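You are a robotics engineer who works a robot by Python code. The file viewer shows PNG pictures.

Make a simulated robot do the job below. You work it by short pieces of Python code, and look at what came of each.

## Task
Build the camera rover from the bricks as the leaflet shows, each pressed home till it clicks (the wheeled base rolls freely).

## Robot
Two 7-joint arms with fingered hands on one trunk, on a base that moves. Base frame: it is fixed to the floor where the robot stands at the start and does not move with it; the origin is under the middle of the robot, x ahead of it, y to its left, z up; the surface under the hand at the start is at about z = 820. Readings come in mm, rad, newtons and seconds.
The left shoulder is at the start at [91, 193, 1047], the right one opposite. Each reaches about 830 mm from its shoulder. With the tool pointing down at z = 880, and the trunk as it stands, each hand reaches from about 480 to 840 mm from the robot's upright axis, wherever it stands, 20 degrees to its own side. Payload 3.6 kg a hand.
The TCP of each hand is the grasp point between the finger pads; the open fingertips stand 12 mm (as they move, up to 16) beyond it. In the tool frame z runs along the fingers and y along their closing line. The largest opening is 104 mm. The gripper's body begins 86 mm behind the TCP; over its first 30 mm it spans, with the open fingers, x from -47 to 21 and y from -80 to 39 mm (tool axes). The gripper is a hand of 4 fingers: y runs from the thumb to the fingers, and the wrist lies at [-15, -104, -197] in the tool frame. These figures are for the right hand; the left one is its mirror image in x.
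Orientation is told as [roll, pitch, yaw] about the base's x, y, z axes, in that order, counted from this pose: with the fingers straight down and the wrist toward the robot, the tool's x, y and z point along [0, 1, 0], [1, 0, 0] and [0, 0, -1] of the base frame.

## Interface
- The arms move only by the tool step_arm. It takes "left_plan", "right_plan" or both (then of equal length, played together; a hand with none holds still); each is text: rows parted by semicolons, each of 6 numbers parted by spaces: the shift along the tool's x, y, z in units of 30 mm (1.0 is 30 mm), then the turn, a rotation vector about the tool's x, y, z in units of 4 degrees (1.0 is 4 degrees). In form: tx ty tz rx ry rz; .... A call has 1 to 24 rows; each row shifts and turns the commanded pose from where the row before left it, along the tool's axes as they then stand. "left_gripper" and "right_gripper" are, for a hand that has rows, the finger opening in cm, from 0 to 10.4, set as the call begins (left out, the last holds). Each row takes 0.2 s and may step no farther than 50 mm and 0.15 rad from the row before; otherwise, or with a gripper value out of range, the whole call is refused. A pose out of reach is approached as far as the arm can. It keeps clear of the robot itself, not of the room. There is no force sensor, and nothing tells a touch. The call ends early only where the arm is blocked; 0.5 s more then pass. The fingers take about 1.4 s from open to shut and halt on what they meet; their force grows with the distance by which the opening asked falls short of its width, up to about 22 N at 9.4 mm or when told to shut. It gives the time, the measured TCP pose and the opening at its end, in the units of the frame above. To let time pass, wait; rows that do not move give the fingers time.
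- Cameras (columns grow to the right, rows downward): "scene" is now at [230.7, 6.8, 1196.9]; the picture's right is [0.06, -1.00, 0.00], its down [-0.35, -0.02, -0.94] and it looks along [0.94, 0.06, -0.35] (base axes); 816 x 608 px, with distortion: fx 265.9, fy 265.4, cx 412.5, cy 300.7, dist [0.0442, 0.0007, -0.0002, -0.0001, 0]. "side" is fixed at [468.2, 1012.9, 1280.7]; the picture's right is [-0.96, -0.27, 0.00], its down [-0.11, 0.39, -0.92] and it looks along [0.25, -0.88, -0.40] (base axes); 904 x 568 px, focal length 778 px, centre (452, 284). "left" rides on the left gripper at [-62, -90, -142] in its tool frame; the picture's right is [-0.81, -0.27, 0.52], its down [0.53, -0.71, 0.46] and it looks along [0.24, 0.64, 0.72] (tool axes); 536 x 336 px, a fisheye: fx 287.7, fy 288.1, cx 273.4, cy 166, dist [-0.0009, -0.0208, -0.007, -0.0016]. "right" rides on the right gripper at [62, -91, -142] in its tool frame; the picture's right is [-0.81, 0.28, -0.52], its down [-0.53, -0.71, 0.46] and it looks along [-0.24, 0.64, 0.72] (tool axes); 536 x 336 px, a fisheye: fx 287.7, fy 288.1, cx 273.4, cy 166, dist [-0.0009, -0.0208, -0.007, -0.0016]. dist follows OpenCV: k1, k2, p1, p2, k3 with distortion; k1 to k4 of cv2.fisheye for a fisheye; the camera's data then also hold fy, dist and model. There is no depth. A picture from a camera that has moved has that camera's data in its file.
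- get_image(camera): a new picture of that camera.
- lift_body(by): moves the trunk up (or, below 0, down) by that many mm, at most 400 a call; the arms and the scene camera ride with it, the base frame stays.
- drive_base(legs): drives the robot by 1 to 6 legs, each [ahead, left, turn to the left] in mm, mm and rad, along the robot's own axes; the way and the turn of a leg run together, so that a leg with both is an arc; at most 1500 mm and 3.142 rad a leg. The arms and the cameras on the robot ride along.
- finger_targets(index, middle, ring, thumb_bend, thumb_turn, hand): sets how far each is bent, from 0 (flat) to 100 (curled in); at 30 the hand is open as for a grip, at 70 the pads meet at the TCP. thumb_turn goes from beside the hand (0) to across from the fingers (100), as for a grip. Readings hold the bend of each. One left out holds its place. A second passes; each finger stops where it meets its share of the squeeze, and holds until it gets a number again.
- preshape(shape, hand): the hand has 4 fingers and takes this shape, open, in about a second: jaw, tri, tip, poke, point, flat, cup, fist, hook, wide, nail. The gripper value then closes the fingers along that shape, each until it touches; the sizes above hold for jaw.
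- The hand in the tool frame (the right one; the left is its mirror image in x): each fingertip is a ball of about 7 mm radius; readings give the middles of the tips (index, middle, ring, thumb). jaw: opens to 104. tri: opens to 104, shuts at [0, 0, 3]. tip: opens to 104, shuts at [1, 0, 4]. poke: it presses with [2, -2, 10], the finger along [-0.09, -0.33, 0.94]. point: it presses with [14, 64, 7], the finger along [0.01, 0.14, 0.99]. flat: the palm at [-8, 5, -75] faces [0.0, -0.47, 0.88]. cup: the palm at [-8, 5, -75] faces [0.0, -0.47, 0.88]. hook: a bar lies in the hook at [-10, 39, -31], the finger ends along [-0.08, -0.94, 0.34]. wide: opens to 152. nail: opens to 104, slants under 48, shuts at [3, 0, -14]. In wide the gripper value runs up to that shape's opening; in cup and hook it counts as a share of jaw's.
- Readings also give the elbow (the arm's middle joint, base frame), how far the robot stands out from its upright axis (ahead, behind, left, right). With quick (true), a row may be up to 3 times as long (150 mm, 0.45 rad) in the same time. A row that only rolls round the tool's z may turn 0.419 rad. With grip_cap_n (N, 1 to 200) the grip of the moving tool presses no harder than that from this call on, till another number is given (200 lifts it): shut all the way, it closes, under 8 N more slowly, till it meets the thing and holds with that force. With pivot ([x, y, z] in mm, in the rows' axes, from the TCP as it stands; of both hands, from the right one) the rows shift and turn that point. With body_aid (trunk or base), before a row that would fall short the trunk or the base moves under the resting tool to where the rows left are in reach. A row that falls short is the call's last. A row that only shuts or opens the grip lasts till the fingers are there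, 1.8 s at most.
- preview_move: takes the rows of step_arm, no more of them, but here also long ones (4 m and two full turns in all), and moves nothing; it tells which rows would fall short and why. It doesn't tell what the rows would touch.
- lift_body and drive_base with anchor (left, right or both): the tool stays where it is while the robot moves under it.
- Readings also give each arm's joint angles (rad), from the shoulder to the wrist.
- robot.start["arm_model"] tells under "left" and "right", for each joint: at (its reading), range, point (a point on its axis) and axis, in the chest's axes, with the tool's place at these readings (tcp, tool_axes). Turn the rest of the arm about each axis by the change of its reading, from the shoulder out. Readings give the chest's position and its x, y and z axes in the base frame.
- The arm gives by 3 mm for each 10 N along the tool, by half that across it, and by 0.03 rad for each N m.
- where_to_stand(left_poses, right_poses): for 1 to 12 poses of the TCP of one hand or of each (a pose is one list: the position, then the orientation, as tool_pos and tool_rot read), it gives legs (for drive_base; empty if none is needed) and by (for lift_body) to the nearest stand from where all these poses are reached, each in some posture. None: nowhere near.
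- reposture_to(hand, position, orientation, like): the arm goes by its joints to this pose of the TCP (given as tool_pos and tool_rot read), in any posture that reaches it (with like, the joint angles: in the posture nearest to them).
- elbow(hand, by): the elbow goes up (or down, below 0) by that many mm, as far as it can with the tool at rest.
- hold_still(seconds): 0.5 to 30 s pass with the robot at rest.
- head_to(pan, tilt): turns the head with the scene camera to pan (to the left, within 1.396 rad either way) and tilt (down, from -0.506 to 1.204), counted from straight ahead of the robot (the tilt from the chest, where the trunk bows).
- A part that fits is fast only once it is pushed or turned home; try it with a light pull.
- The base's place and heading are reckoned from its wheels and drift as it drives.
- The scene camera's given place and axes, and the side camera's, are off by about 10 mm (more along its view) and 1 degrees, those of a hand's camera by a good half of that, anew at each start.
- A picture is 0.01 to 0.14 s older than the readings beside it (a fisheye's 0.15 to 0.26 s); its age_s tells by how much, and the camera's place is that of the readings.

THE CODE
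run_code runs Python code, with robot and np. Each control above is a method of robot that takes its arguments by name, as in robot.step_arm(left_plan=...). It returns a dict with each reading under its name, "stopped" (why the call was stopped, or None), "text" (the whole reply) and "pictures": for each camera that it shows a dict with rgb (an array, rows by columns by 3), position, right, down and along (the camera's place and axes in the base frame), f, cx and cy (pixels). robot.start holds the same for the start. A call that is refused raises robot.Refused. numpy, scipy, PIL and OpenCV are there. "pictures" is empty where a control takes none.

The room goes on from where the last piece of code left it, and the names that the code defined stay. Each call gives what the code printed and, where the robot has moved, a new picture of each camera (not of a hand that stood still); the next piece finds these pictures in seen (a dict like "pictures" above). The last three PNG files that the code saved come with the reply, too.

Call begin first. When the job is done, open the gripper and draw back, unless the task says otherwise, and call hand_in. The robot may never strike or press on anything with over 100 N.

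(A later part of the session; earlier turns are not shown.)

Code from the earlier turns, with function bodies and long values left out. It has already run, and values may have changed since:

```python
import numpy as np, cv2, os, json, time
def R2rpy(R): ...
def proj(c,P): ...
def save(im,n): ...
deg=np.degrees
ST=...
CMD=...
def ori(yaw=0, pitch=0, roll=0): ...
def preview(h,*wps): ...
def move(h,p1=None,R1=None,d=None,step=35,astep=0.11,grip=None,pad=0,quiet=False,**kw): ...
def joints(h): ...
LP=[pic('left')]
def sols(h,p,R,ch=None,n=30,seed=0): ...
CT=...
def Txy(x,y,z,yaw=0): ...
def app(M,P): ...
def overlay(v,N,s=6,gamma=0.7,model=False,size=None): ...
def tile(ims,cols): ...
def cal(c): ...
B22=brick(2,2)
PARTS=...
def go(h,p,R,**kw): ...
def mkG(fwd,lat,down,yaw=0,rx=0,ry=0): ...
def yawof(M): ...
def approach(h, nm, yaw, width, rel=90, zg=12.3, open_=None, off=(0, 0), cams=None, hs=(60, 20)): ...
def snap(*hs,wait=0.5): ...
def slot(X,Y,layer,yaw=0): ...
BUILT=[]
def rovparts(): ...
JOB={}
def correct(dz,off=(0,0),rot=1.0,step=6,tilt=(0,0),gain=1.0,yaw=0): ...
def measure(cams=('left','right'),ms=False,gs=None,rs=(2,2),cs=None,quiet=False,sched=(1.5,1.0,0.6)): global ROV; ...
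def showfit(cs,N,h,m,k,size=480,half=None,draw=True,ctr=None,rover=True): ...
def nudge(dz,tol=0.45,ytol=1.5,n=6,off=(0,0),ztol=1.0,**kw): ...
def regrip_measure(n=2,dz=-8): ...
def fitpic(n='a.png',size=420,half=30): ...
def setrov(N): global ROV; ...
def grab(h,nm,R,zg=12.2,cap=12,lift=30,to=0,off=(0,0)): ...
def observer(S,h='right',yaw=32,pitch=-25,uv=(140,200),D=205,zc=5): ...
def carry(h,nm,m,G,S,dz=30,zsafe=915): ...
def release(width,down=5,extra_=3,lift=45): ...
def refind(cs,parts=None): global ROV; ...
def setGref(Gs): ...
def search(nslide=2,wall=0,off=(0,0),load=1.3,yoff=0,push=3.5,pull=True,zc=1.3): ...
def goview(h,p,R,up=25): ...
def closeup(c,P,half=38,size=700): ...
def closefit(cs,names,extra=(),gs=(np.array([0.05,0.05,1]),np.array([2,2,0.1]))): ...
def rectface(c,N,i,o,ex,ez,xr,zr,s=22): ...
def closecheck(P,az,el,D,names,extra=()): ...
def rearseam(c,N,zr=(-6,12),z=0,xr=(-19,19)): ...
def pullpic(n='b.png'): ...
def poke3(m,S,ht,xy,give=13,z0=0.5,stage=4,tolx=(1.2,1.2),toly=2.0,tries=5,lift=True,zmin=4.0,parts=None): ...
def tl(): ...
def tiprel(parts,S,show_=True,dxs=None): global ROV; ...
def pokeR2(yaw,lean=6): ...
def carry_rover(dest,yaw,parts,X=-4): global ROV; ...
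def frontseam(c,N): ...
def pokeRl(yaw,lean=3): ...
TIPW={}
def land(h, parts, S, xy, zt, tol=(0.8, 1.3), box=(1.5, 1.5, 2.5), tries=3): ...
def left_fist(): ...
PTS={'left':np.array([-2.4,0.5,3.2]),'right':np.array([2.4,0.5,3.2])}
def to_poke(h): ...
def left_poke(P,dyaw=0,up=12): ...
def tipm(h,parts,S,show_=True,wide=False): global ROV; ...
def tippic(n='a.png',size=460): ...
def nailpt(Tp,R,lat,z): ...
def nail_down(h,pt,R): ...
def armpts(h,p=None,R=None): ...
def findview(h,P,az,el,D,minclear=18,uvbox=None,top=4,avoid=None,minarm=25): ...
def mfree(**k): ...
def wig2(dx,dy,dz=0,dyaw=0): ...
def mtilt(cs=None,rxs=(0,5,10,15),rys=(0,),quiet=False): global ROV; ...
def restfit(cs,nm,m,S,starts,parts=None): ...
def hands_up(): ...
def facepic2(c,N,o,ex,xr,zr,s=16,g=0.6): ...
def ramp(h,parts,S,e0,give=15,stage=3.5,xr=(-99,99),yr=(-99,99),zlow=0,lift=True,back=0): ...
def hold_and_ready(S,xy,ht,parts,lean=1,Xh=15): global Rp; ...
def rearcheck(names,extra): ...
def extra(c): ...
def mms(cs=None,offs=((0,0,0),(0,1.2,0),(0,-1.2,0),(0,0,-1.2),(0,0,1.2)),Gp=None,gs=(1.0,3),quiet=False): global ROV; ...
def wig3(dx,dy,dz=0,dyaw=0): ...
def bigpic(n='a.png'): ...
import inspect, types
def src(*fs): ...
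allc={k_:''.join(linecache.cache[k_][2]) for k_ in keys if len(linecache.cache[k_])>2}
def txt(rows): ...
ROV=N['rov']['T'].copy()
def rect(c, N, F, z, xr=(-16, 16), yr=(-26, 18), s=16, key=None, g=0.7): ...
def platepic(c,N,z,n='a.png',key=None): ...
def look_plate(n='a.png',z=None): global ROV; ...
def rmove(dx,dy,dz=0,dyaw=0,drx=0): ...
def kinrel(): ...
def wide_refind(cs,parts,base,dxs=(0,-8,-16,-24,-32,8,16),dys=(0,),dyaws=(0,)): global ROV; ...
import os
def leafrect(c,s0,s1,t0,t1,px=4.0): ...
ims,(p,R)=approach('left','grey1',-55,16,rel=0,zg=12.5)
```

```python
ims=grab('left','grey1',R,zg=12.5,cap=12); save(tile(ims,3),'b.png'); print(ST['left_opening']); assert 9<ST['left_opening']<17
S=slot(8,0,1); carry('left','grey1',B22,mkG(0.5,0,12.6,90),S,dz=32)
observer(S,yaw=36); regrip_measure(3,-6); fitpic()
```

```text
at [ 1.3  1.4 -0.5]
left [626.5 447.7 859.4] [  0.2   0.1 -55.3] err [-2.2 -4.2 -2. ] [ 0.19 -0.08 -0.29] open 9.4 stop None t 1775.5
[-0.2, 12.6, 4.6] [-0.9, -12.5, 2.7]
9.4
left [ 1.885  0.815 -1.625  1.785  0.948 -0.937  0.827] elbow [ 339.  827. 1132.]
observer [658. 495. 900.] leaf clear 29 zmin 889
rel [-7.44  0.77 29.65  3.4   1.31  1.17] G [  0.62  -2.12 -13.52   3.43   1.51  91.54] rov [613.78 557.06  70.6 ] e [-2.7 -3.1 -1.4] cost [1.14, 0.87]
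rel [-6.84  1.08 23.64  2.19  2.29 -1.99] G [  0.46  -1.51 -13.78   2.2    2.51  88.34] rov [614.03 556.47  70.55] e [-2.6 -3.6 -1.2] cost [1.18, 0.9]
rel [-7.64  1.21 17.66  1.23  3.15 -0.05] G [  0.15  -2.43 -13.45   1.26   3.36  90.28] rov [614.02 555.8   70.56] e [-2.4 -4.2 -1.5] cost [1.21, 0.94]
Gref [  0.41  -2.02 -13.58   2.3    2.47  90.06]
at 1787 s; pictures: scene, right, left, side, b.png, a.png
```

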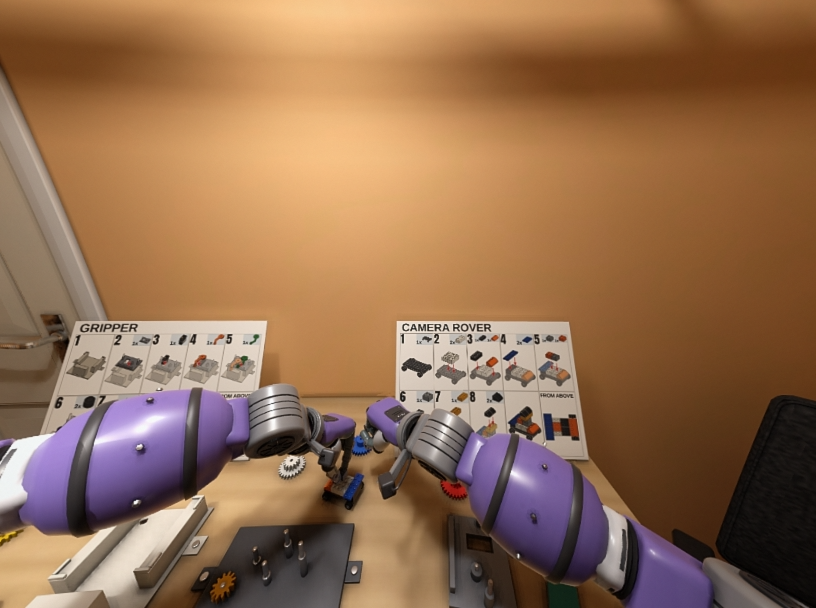

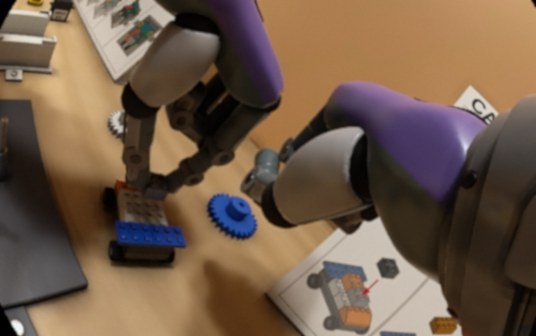

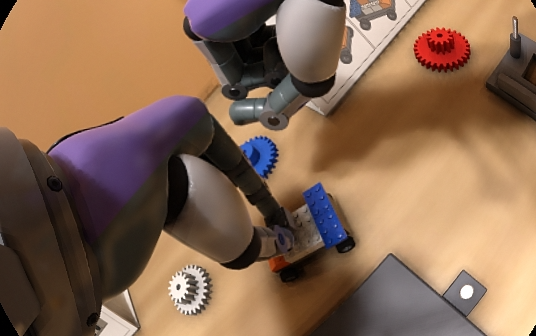

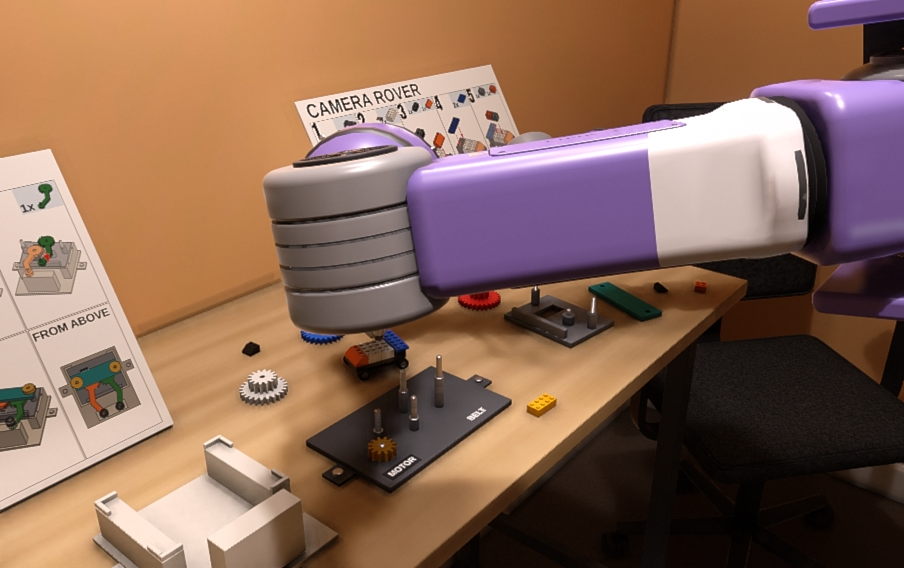

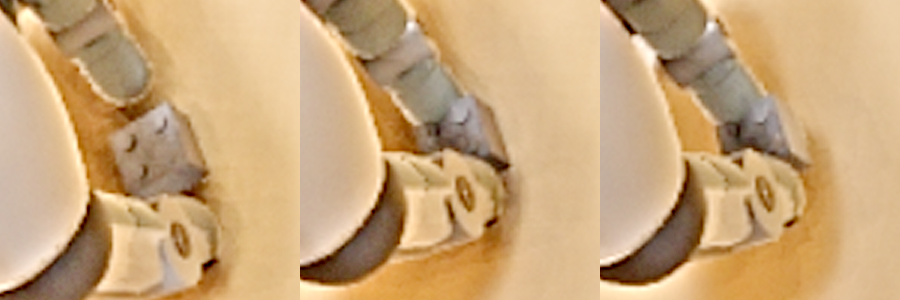

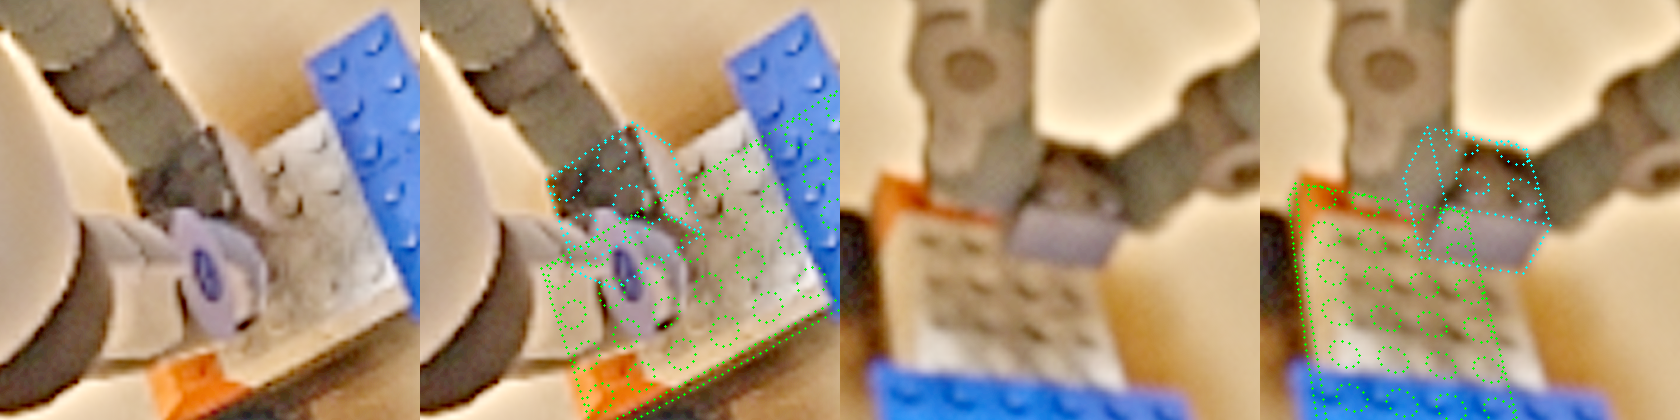

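```python
correct(12,rot=0.7); measure(gs=(1.0,2)); correct(6,rot=0.5); measure(gs=(1.0,2)); setGref(JOB['Gs'][-4:])
def big2(n='a.png',half=20,size=450): save(tile([showfit(JOB['cs'],JOB['N'],JOB['h'],JOB['m'],k,size,draw=d,half=half,rover=False) for k in range(2) for d in(False,True)],2),n)
big2(); save(tile([overlay(v,JOB['N'],size=520,gamma=0.6) for v in JOB['vs']],2),'b.png')
```

```text
rel [ 1.69  0.5  12.66  2.13 -0.27  0.26] G [  0.03  -2.12 -13.47   3.03   1.98  90.55] rov [614.55 556.47  70.54] e [-1.7 -2.1 -0.9] cost [1.26, 0.96]
rel [0.59 0.59 5.41 1.29 0.11 0.34] G [ -0.12  -2.13 -13.38   2.99   2.59  90.64] rov [614.11 556.71  70.44] e [-2.3 -1.3 -1.5] cost [1.29, 1.0]
Gref [  0.13  -2.05 -13.52   2.37   2.61  89.96]
at 1790 s; pictures: scene, left, side, a.png, b.png
```

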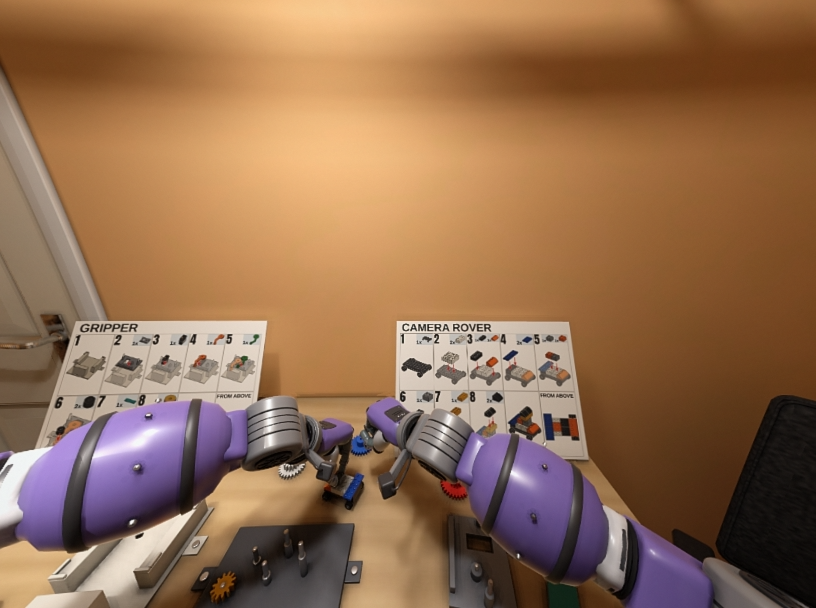

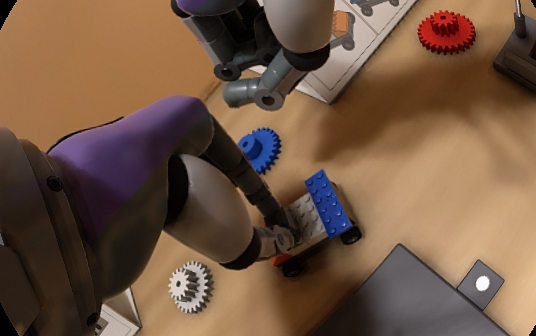

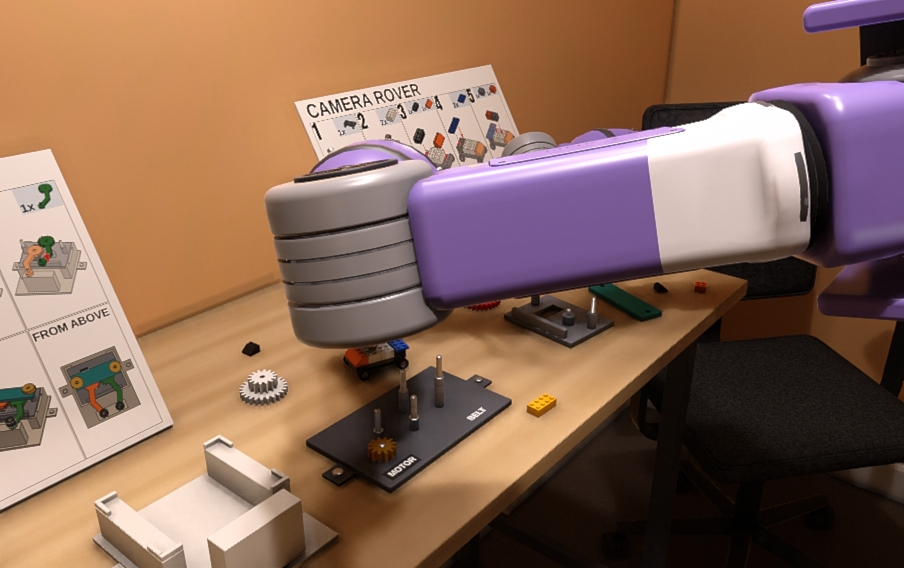

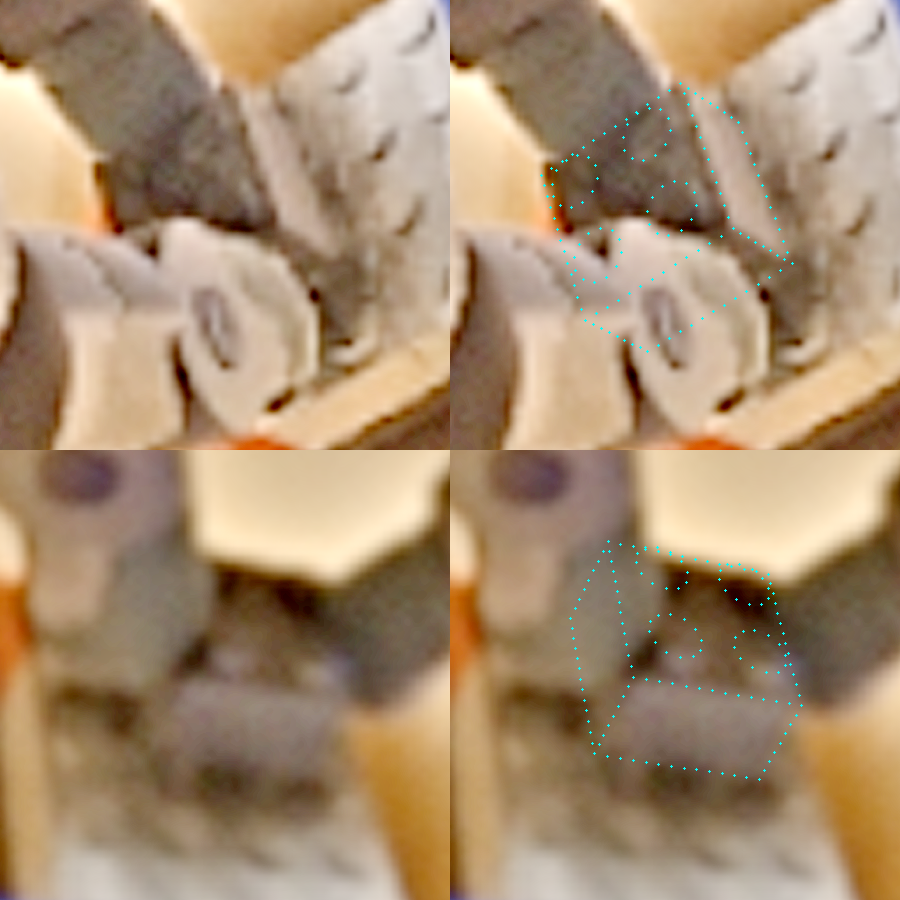

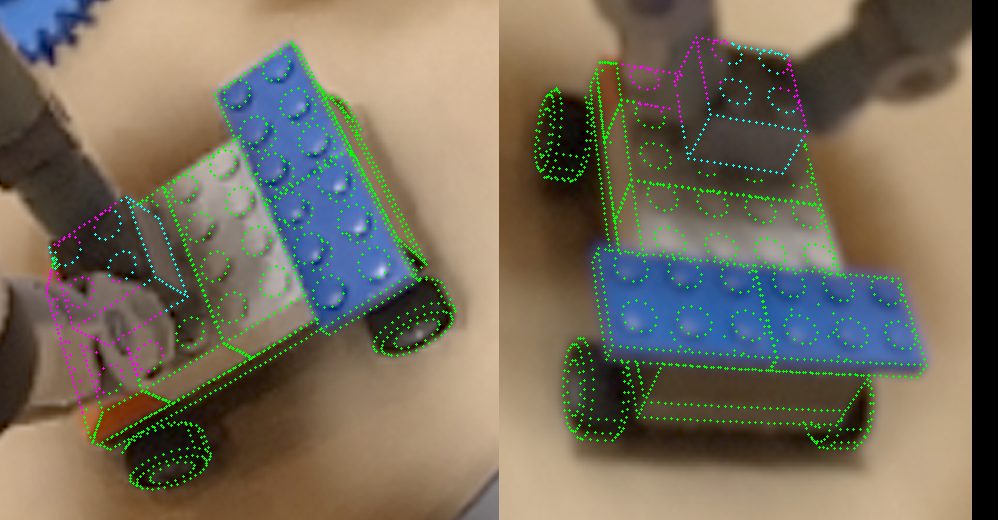

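```python
correct(3.6,rot=0.5); measure(); ok=nudge(3.3,tol=0.35,n=4); print(ok)
ok=search(wall=0,push=3); print('caught',ok); pullpic()
cs,N=JOB['pushed']; save(tile([showfit(cs,N,'left',B22,k,420,draw=d,half=22,rover=False) for k in range(2) for d in(False,True)],4),'a.png')
```

```text
rel [-0.35 -0.28  4.32  0.12  0.4  -0.7 ] G [  0.17  -1.99 -13.5    2.45   2.63  89.6 ] rov [613.95 556.33  70.42] e [-2.7 -2.  -0.7] cost [1.27, 1.0]
rel [-0.36 -0.25  3.4   0.14  0.41 -1.03] G [  0.19  -2.01 -13.52   2.45   2.63  89.3 ] rov [613.6  556.79  70.46] e [-3.  -1.9 -0.6] cost [1.27, 0.99]
rel [-0.41 -0.62  2.35  0.18  0.36 -1.6 ] G [  0.52  -2.02 -13.49   2.45   2.64  88.75] rov [613.89 556.78  70.47] e [-2.6 -2.3 -1.7] cost [1.28, 0.99]
rel [ 0.76 -0.07  4.06 -0.1   0.3   0.67] G [  0.04  -1.97 -13.55   2.45   2.61  90.09] rov [614.04 557.05  70.47] e [-1.8 -1.4 -0.9] cost [1.29, 1.0]
rel [-0.73 -0.22  3.08 -0.08  0.22 -0.96] G [  0.66  -2.04 -13.45   2.42   2.63  88.55] rov [614.1  557.28  70.54] e [-2.5 -1.8 -1.3] cost [1.26, 0.98]
False
   hover [-0.7  -0.06  3.14 -0.08  0.23 -0.8 ]
   wig [0.7 0.1 0.  0.4] -> xy [ 0.13 -1.51] z 3.04 yaw 1.0 rov [613.84 556.87  70.53] give -1.3
   wig [ 0.  0. -3.  0.] -> xy [-0.18 -1.75] z 1.53 yaw 0.48 rov [613.99 556.22  70.59] give -0.0
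   wig [0.  2.4 0.  0. ] -> xy [-0.04  0.1 ] z 1.21 yaw -0.44 rov [613.15 555.49  72.  ] give -0.3
   wig [0.  0.5 0.  0. ] -> xy [0.   0.06] z 1.19 yaw -0.52 rov [612.17 556.98  72.47] give -0.4
   wig [0 0 0 0] -> xy [0.02 0.33] z 1.02 yaw -0.6 rov [612.07 556.91  72.49] give 2.4
pull: rel [-0.5   0.44  1.8   0.14  3.35 -0.69] slot raised by 2.1 rov [611.93 559.19 821.05  -0.35  -3.07  71.85]
caught True
at 1804 s; pictures: scene, side, b.png, a.png
```

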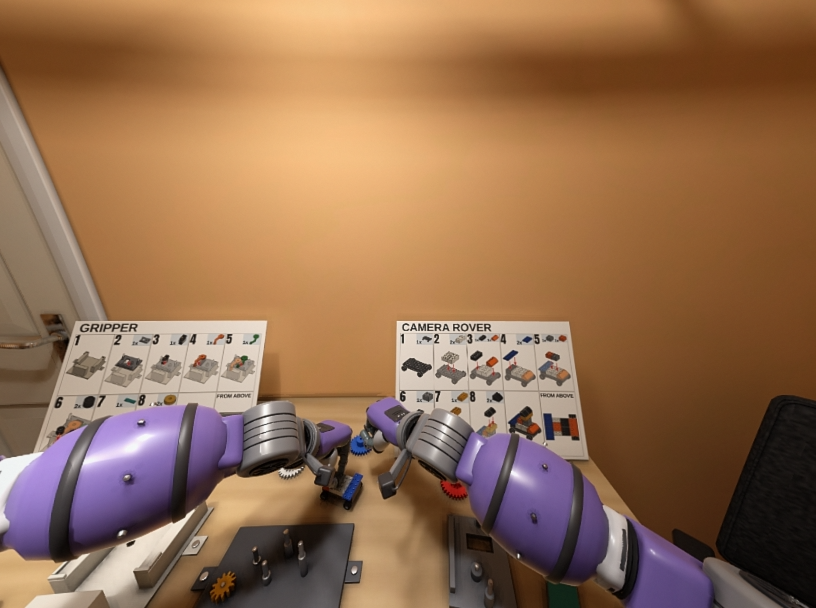

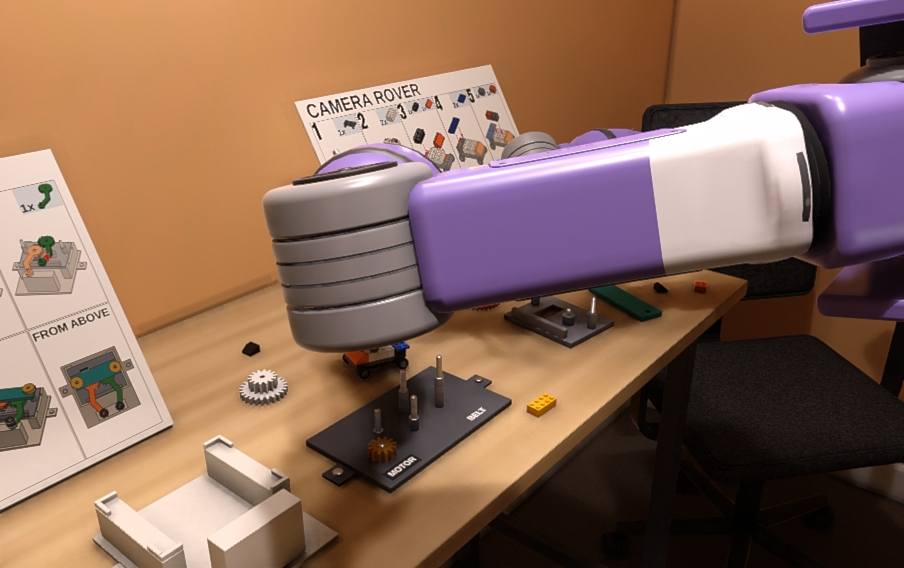

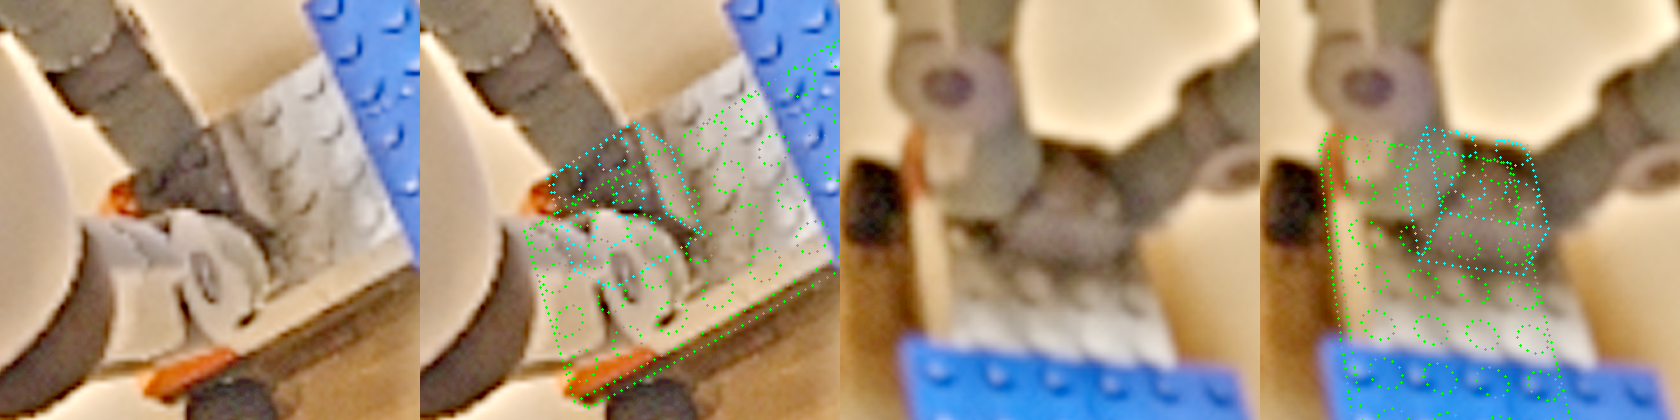

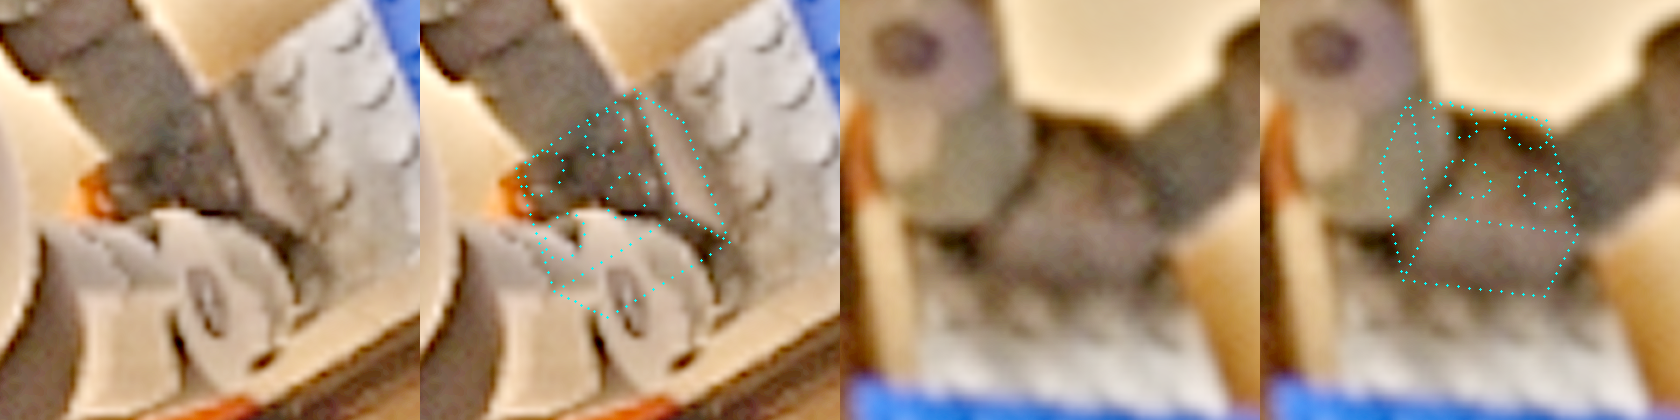

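```python
release(16,down=4,extra_=1)
LEAN=4.5
def left_poke(P,dyaw=0,up=12):
    Rl=pokeRl(yawof(ROV)-90+dyaw,LEAN); P=np.array(P,float)
    if ST['left_shape']!='poke':
        p=CMD['left'][0].copy(); p[2]=max(p[2]+15,940); go('left',p,CMD['left'][1],quiet=True)
        go('left',[P[0],P[1]+25,max(950,P[2]+80)],Rl,quiet=True,astep=0.09); to_poke('left')
    go('left',P+[0,0,up+22]-Rl@PTS['left'],Rl,quiet=True); go('left',P+[0,0,up]-Rl@PTS['left'],Rl,step=8,quiet=True); return Rl
cs=snap('left','right'); parts=rovparts()+[(B22,S@Txy(0,0,1.0))]; refind(cs,parts)
N,vs=inspect(cs,BUILT+[('grey1',B22,S@Txy(0,0,1.0))],['grey1'],ROV,gs=(np.array([1.5,1.5,0.5]),np.array([2,2,3]))); setrov(N); save(tile([overlay(v,N,size=460,gamma=0.55) for v in vs],2),'b.png')
left_poke(app(ROV@S,[0,0,18.5])[0]); t=tipm('left',parts,S)[0]; tippic()
```

```text
rover [612.21 557.97  71.93] [1.11, 1.11, 1.11, 1.28, 1.51]
grey1 [-2.17  2.38  1.64 -1.44 -0.96  1.01] sd [0.22 0.21 0.23 1.06 1.02 0.91]
left [-3.   1.   2.5] [ -6.8  -3.8 -40.3] [71.0, 93.0, 95.0, 100.0, 100.0]
   tip [-4.3  2.6 27.4] rov [612.1  558.46  71.93] give -4.5 cost [1.28, 0.97] [-2.9, -0.5, 3.9]
at 1816 s; pictures: scene, left, side, b.png, a.png
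```

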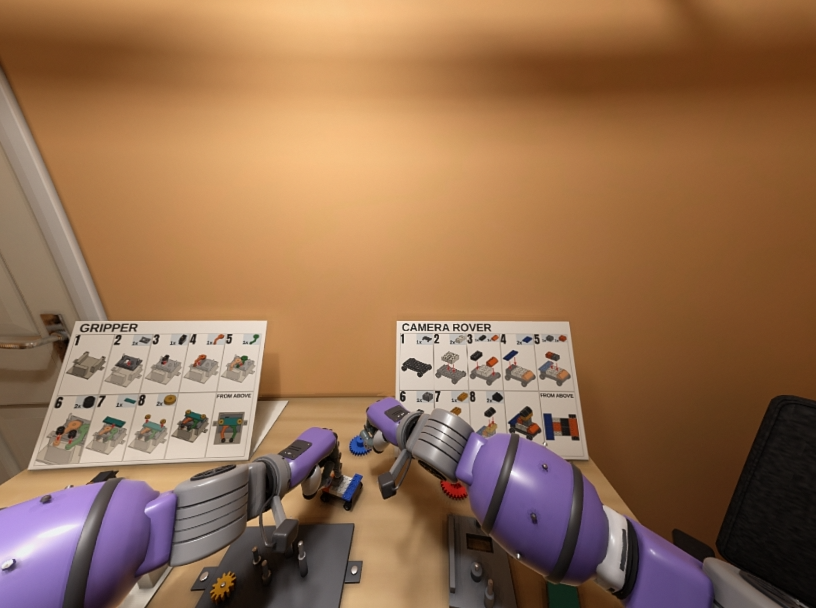

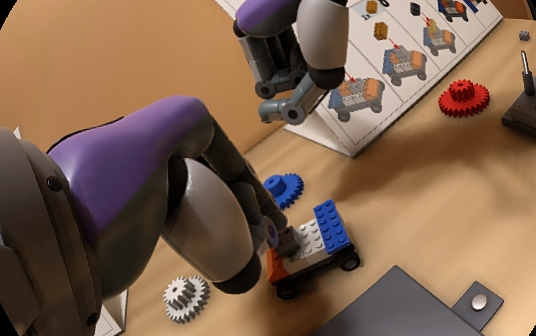

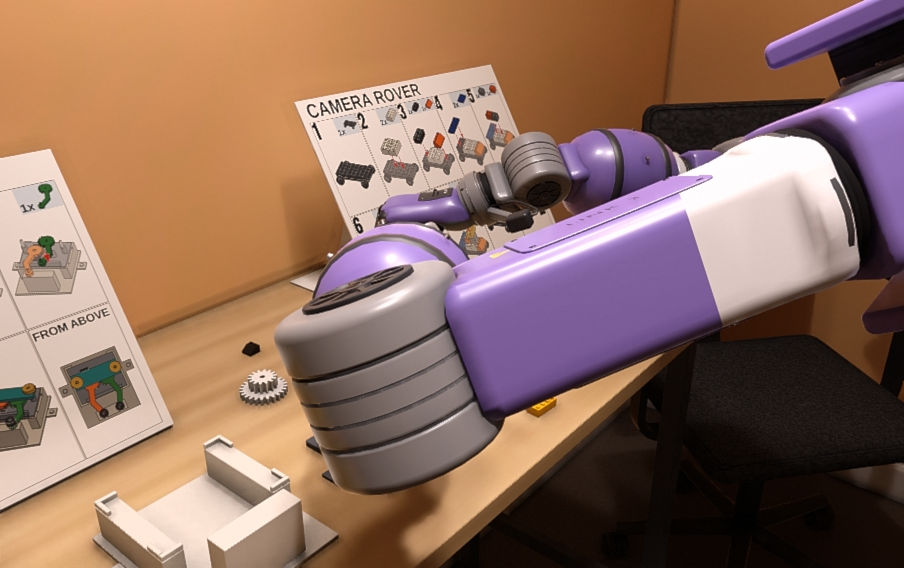

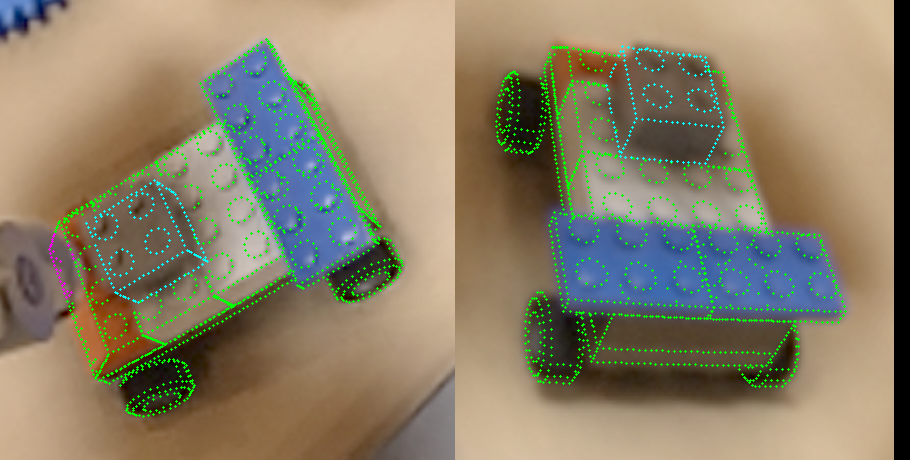

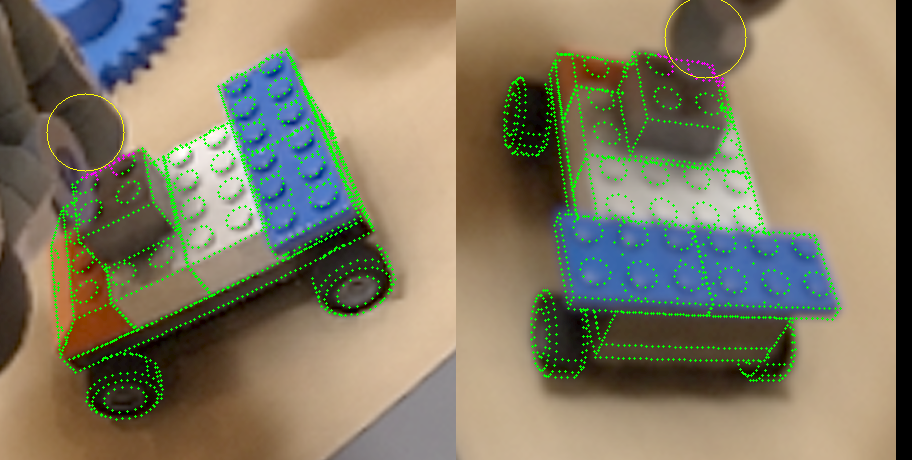

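```python
joints('left'); cs=snap('left','right')
N,vs=inspect(cs,BUILT+[('grey1',B22,S@Txy(0,0,1.0))],['grey1'],ROV,gs=(np.array([1.5,1.5,1.0]),np.array([2,2,3]))); print(setrov(N))
save(tile([closeup(c_,app(ROV@S,[0,0,4])[0],22,460) for c_ in cs]+[overlay(v,N,size=460,gamma=0.55) for v in vs],2),'a.png')
```

```text
left [ 1.545  1.002 -1.47   1.963  0.218 -0.635  1.279] elbow [ 277.  868. 1084.]
grey1 [-1.21  2.    0.85 -0.06  3.21 -1.17] sd [0.19 0.27 0.22 1.27 1.01 0.82]
[612.01 558.46 818.88  -0.01  -0.    71.96]
at 1816 s; pictures: scene, side, a.png
```

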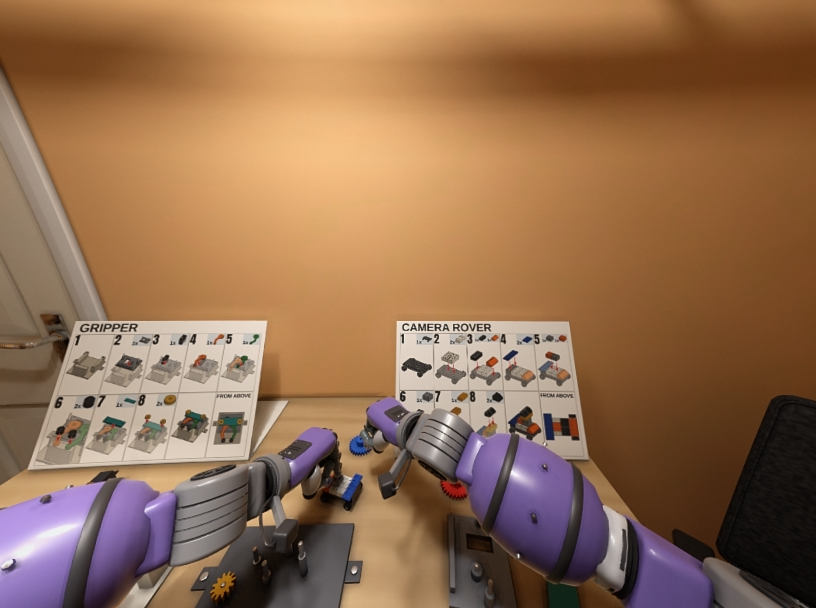

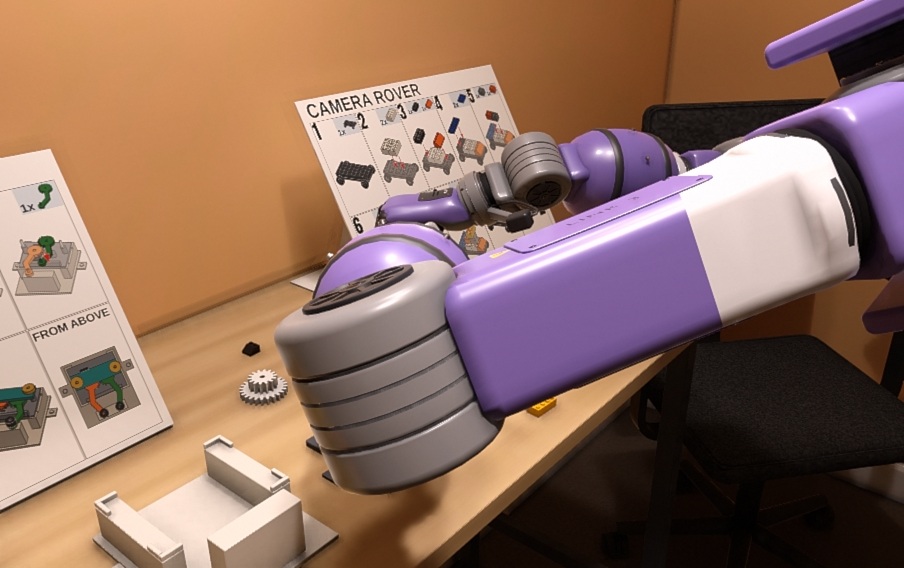

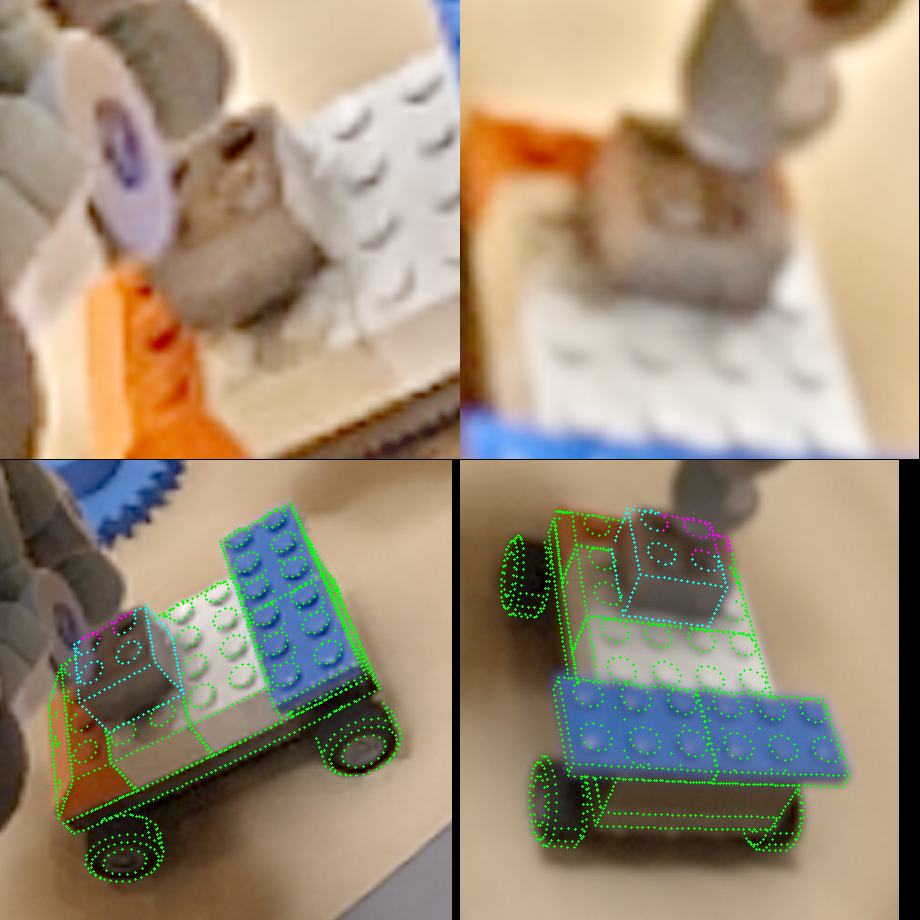

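```python
move('left',d=[0,0,30],step=10,quiet=True); left_fist()
P=app(ROV@S,[0,0,3])[0]
for az,el,D in[(-15,45,140),(-25,42,145),(-30,40,150),(-35,40,150)]:
    r=findview('left',P,az,el,D,top=1); print(az,el,D,r[0][2] if r else None)
    if r: break
c=goview('left',*r[0][:2]); cs=[c]+snap('right',wait=0)
Lr,N,vs=restfit(cs,'grey1',B22,S,[Txy(0,0,1.0),Txy(-1.2,2,1.7)])
save(tile([closeup(c,P,24,560),overlay(vs[0],N,size=560,gamma=0.55)],2),'a.png')
```

```text
-15 45 140 {'clear': 27, 'hand': 40, 'ypr': (-38, -34, 28), 'uv': [469.0, 239.0], 'mg': 0.76, 'arm': 63, 'p': [699.0, 609.0, 918.0]}
grey1 [-0.14  0.65  0.77  0.82  0.45  0.66] sd [0.07 0.11 0.09 0.33 0.36 0.33]
grey1 [ 1.05 -1.33  0.09  0.85  0.47  0.63] sd [0.07 0.11 0.09 0.33 0.37 0.33]
[(1.069, [-0.14, 0.65, 1.77, 0.82, 0.45, 0.66]), (1.07, [-0.15, 0.67, 1.79, 0.85, 0.47, 0.63])]
at 1823 s; pictures: scene, left, side, a.png
```

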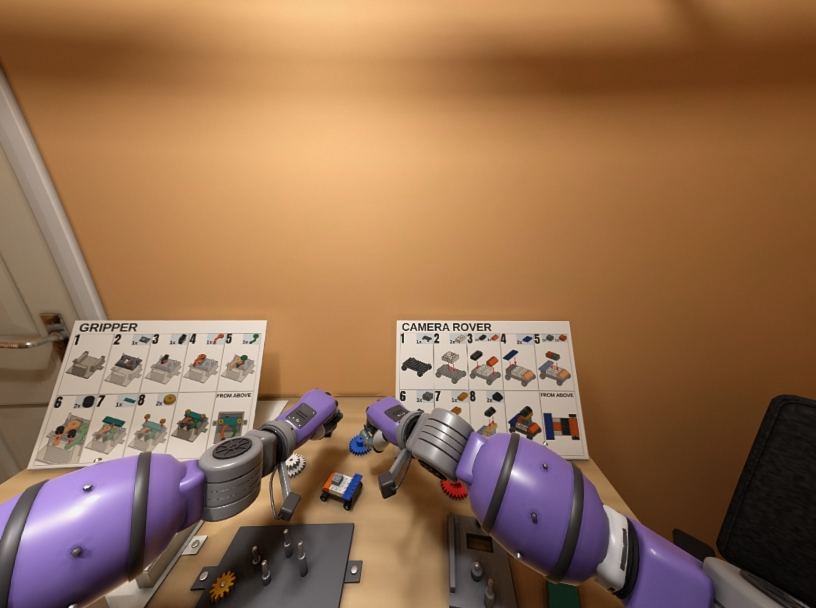

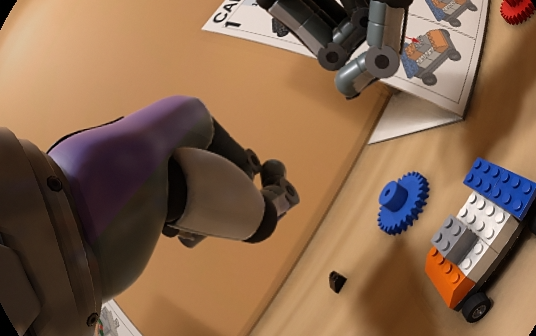

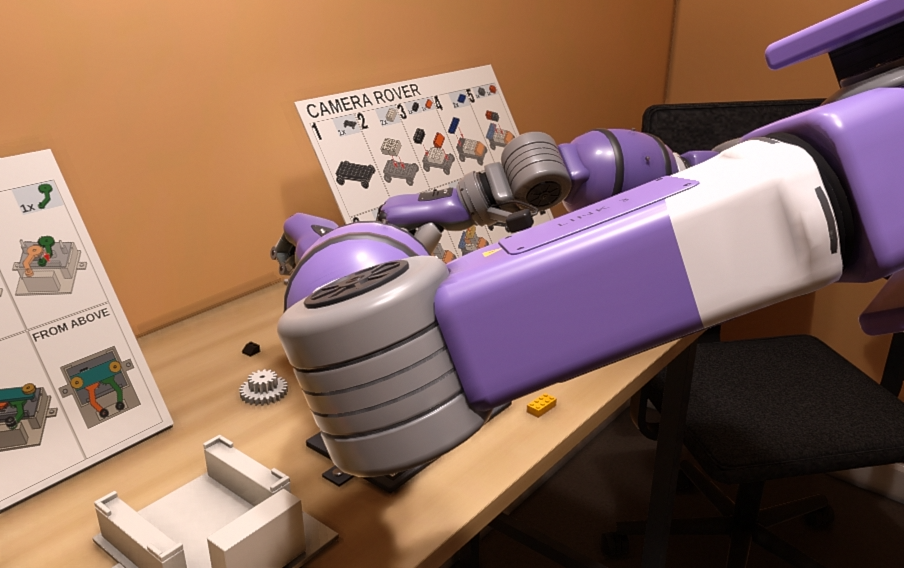

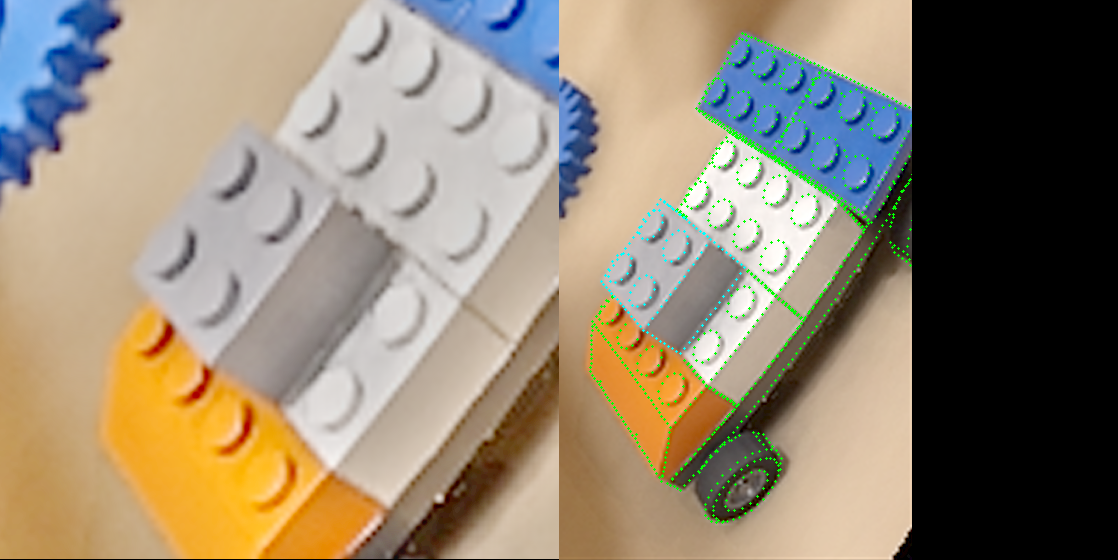

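```python
for az,el,D in[(-65,45,150),(-60,40,150),(-55,45,160),(-50,40,150)]:
    r=findview('left',P,az,el,D,top=1,uvbox=(365,80,440,240)); print(az,el,D,r[0][2] if r else None)
    if r: break
c2=goview('left',*r[0][:2]); Lr,N,vs=restfit([c,c2],'grey1',B22,S,[Txy(0,0,1.0)])
save(tile([closeup(c2,P,24,560),overlay(vs[1],N,size=560,gamma=0.55)],2),'a.png')
```

```text
-65 45 150 None
-60 40 150 None
-55 45 160 {'clear': 28, 'hand': 37, 'ypr': (-62, -10, 34), 'uv': [437.0, 81.0], 'mg': 0.3, 'arm': 115, 'p': [718.0, 628.0, 894.0]}
grey1 [-0.05 -0.02  0.18  0.85  0.55  0.14] sd [0.05 0.08 0.07 0.26 0.26 0.24]
[(1.216, [-0.05, -0.02, 1.18, 0.85, 0.55, 0.14])]
at 1826 s; pictures: scene, left, side, a.png
```

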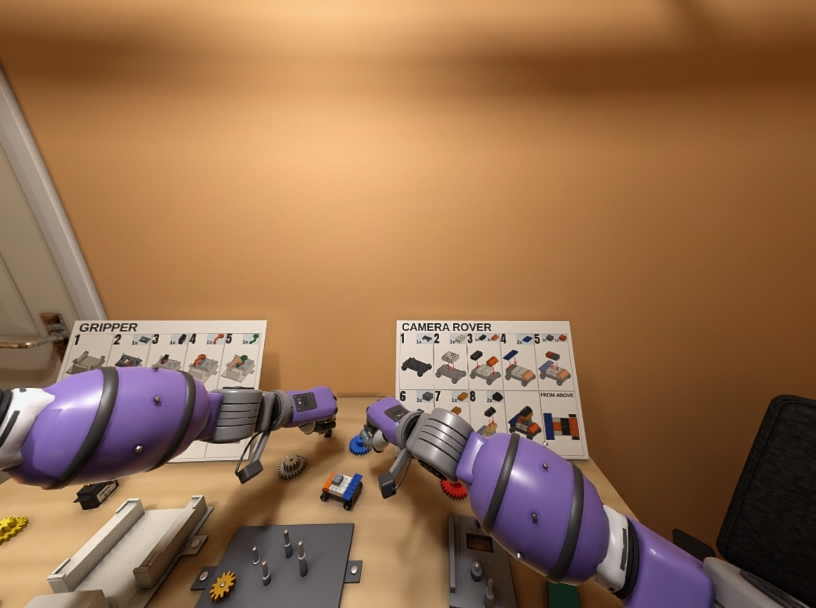

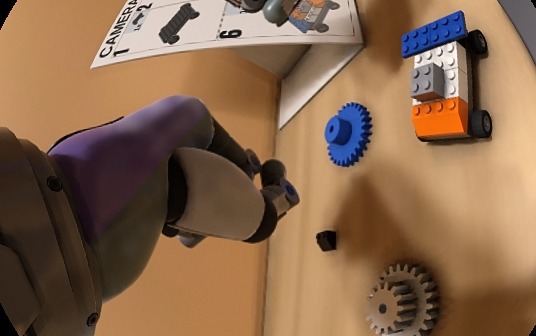

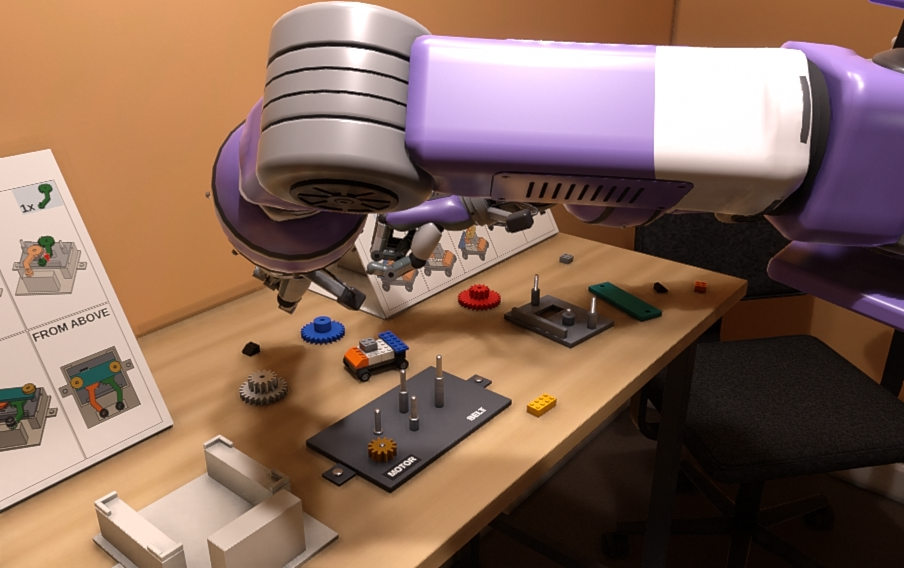

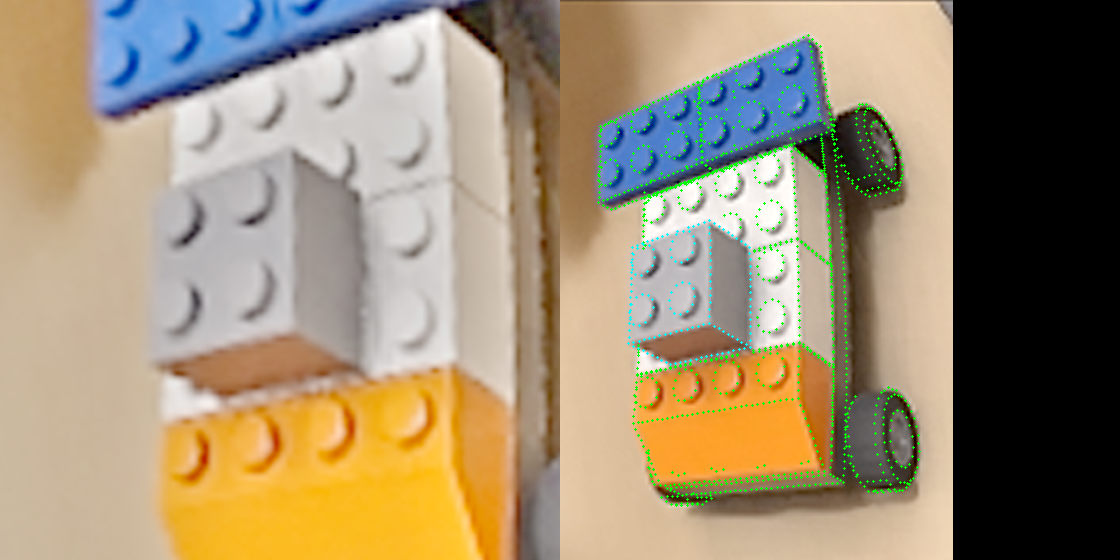

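```python
N_,vs_=closefit([c2],['blue1','blue2'],[('grey1',B22,S@Txy(0,0,1.18))])
move('left',d=[-20,10,40],quiet=True); go('left',[640,640,955],ori(-25,-15),quiet=True,astep=0.09)
parts=rovparts()+[(B22,S@Txy(0,0,1.15))]
left_poke(app(ROV@S,[2,-1.5,18.7])[0]); el=land('left',parts,S,(0,0),18.6,tol=(0.8,1.0),box=(1.5,1.5,1.8)); tippic('b.png')
N,vs,_=TIPW['fit']; save(tile([closeup(v.c,app(ROV@S,[0,0,10])[0],22,460) for v in vs],2),'a.png'); print(el,ST['left_fingertips'][0])
```

```text
blue1 [ 0.04 -0.06 -0.07 -0.09  0.01 -0.01] sd [0.05 0.04 0.07 0.28 0.35 0.1 ]
blue2 [-0.01  0.01  0.07 -0.42 -0.22 -0.01] sd [0.04 0.05 0.07 0.32 0.39 0.1 ]
left [-3.  -0.6  3. ] [ -7.5  -4.5 -39.9] [71.0, 93.0, 95.0, 100.0, 99.0]
  hover [ 0.2 -1.  21.5] touch [-0.1 -0.3 18.6] give 0.1 [-1.9, 1.2, 2.8]
-1.5 [-1.9, 1.2, 2.8]
at 1842 s; pictures: scene, left, side, b.png, a.png
```

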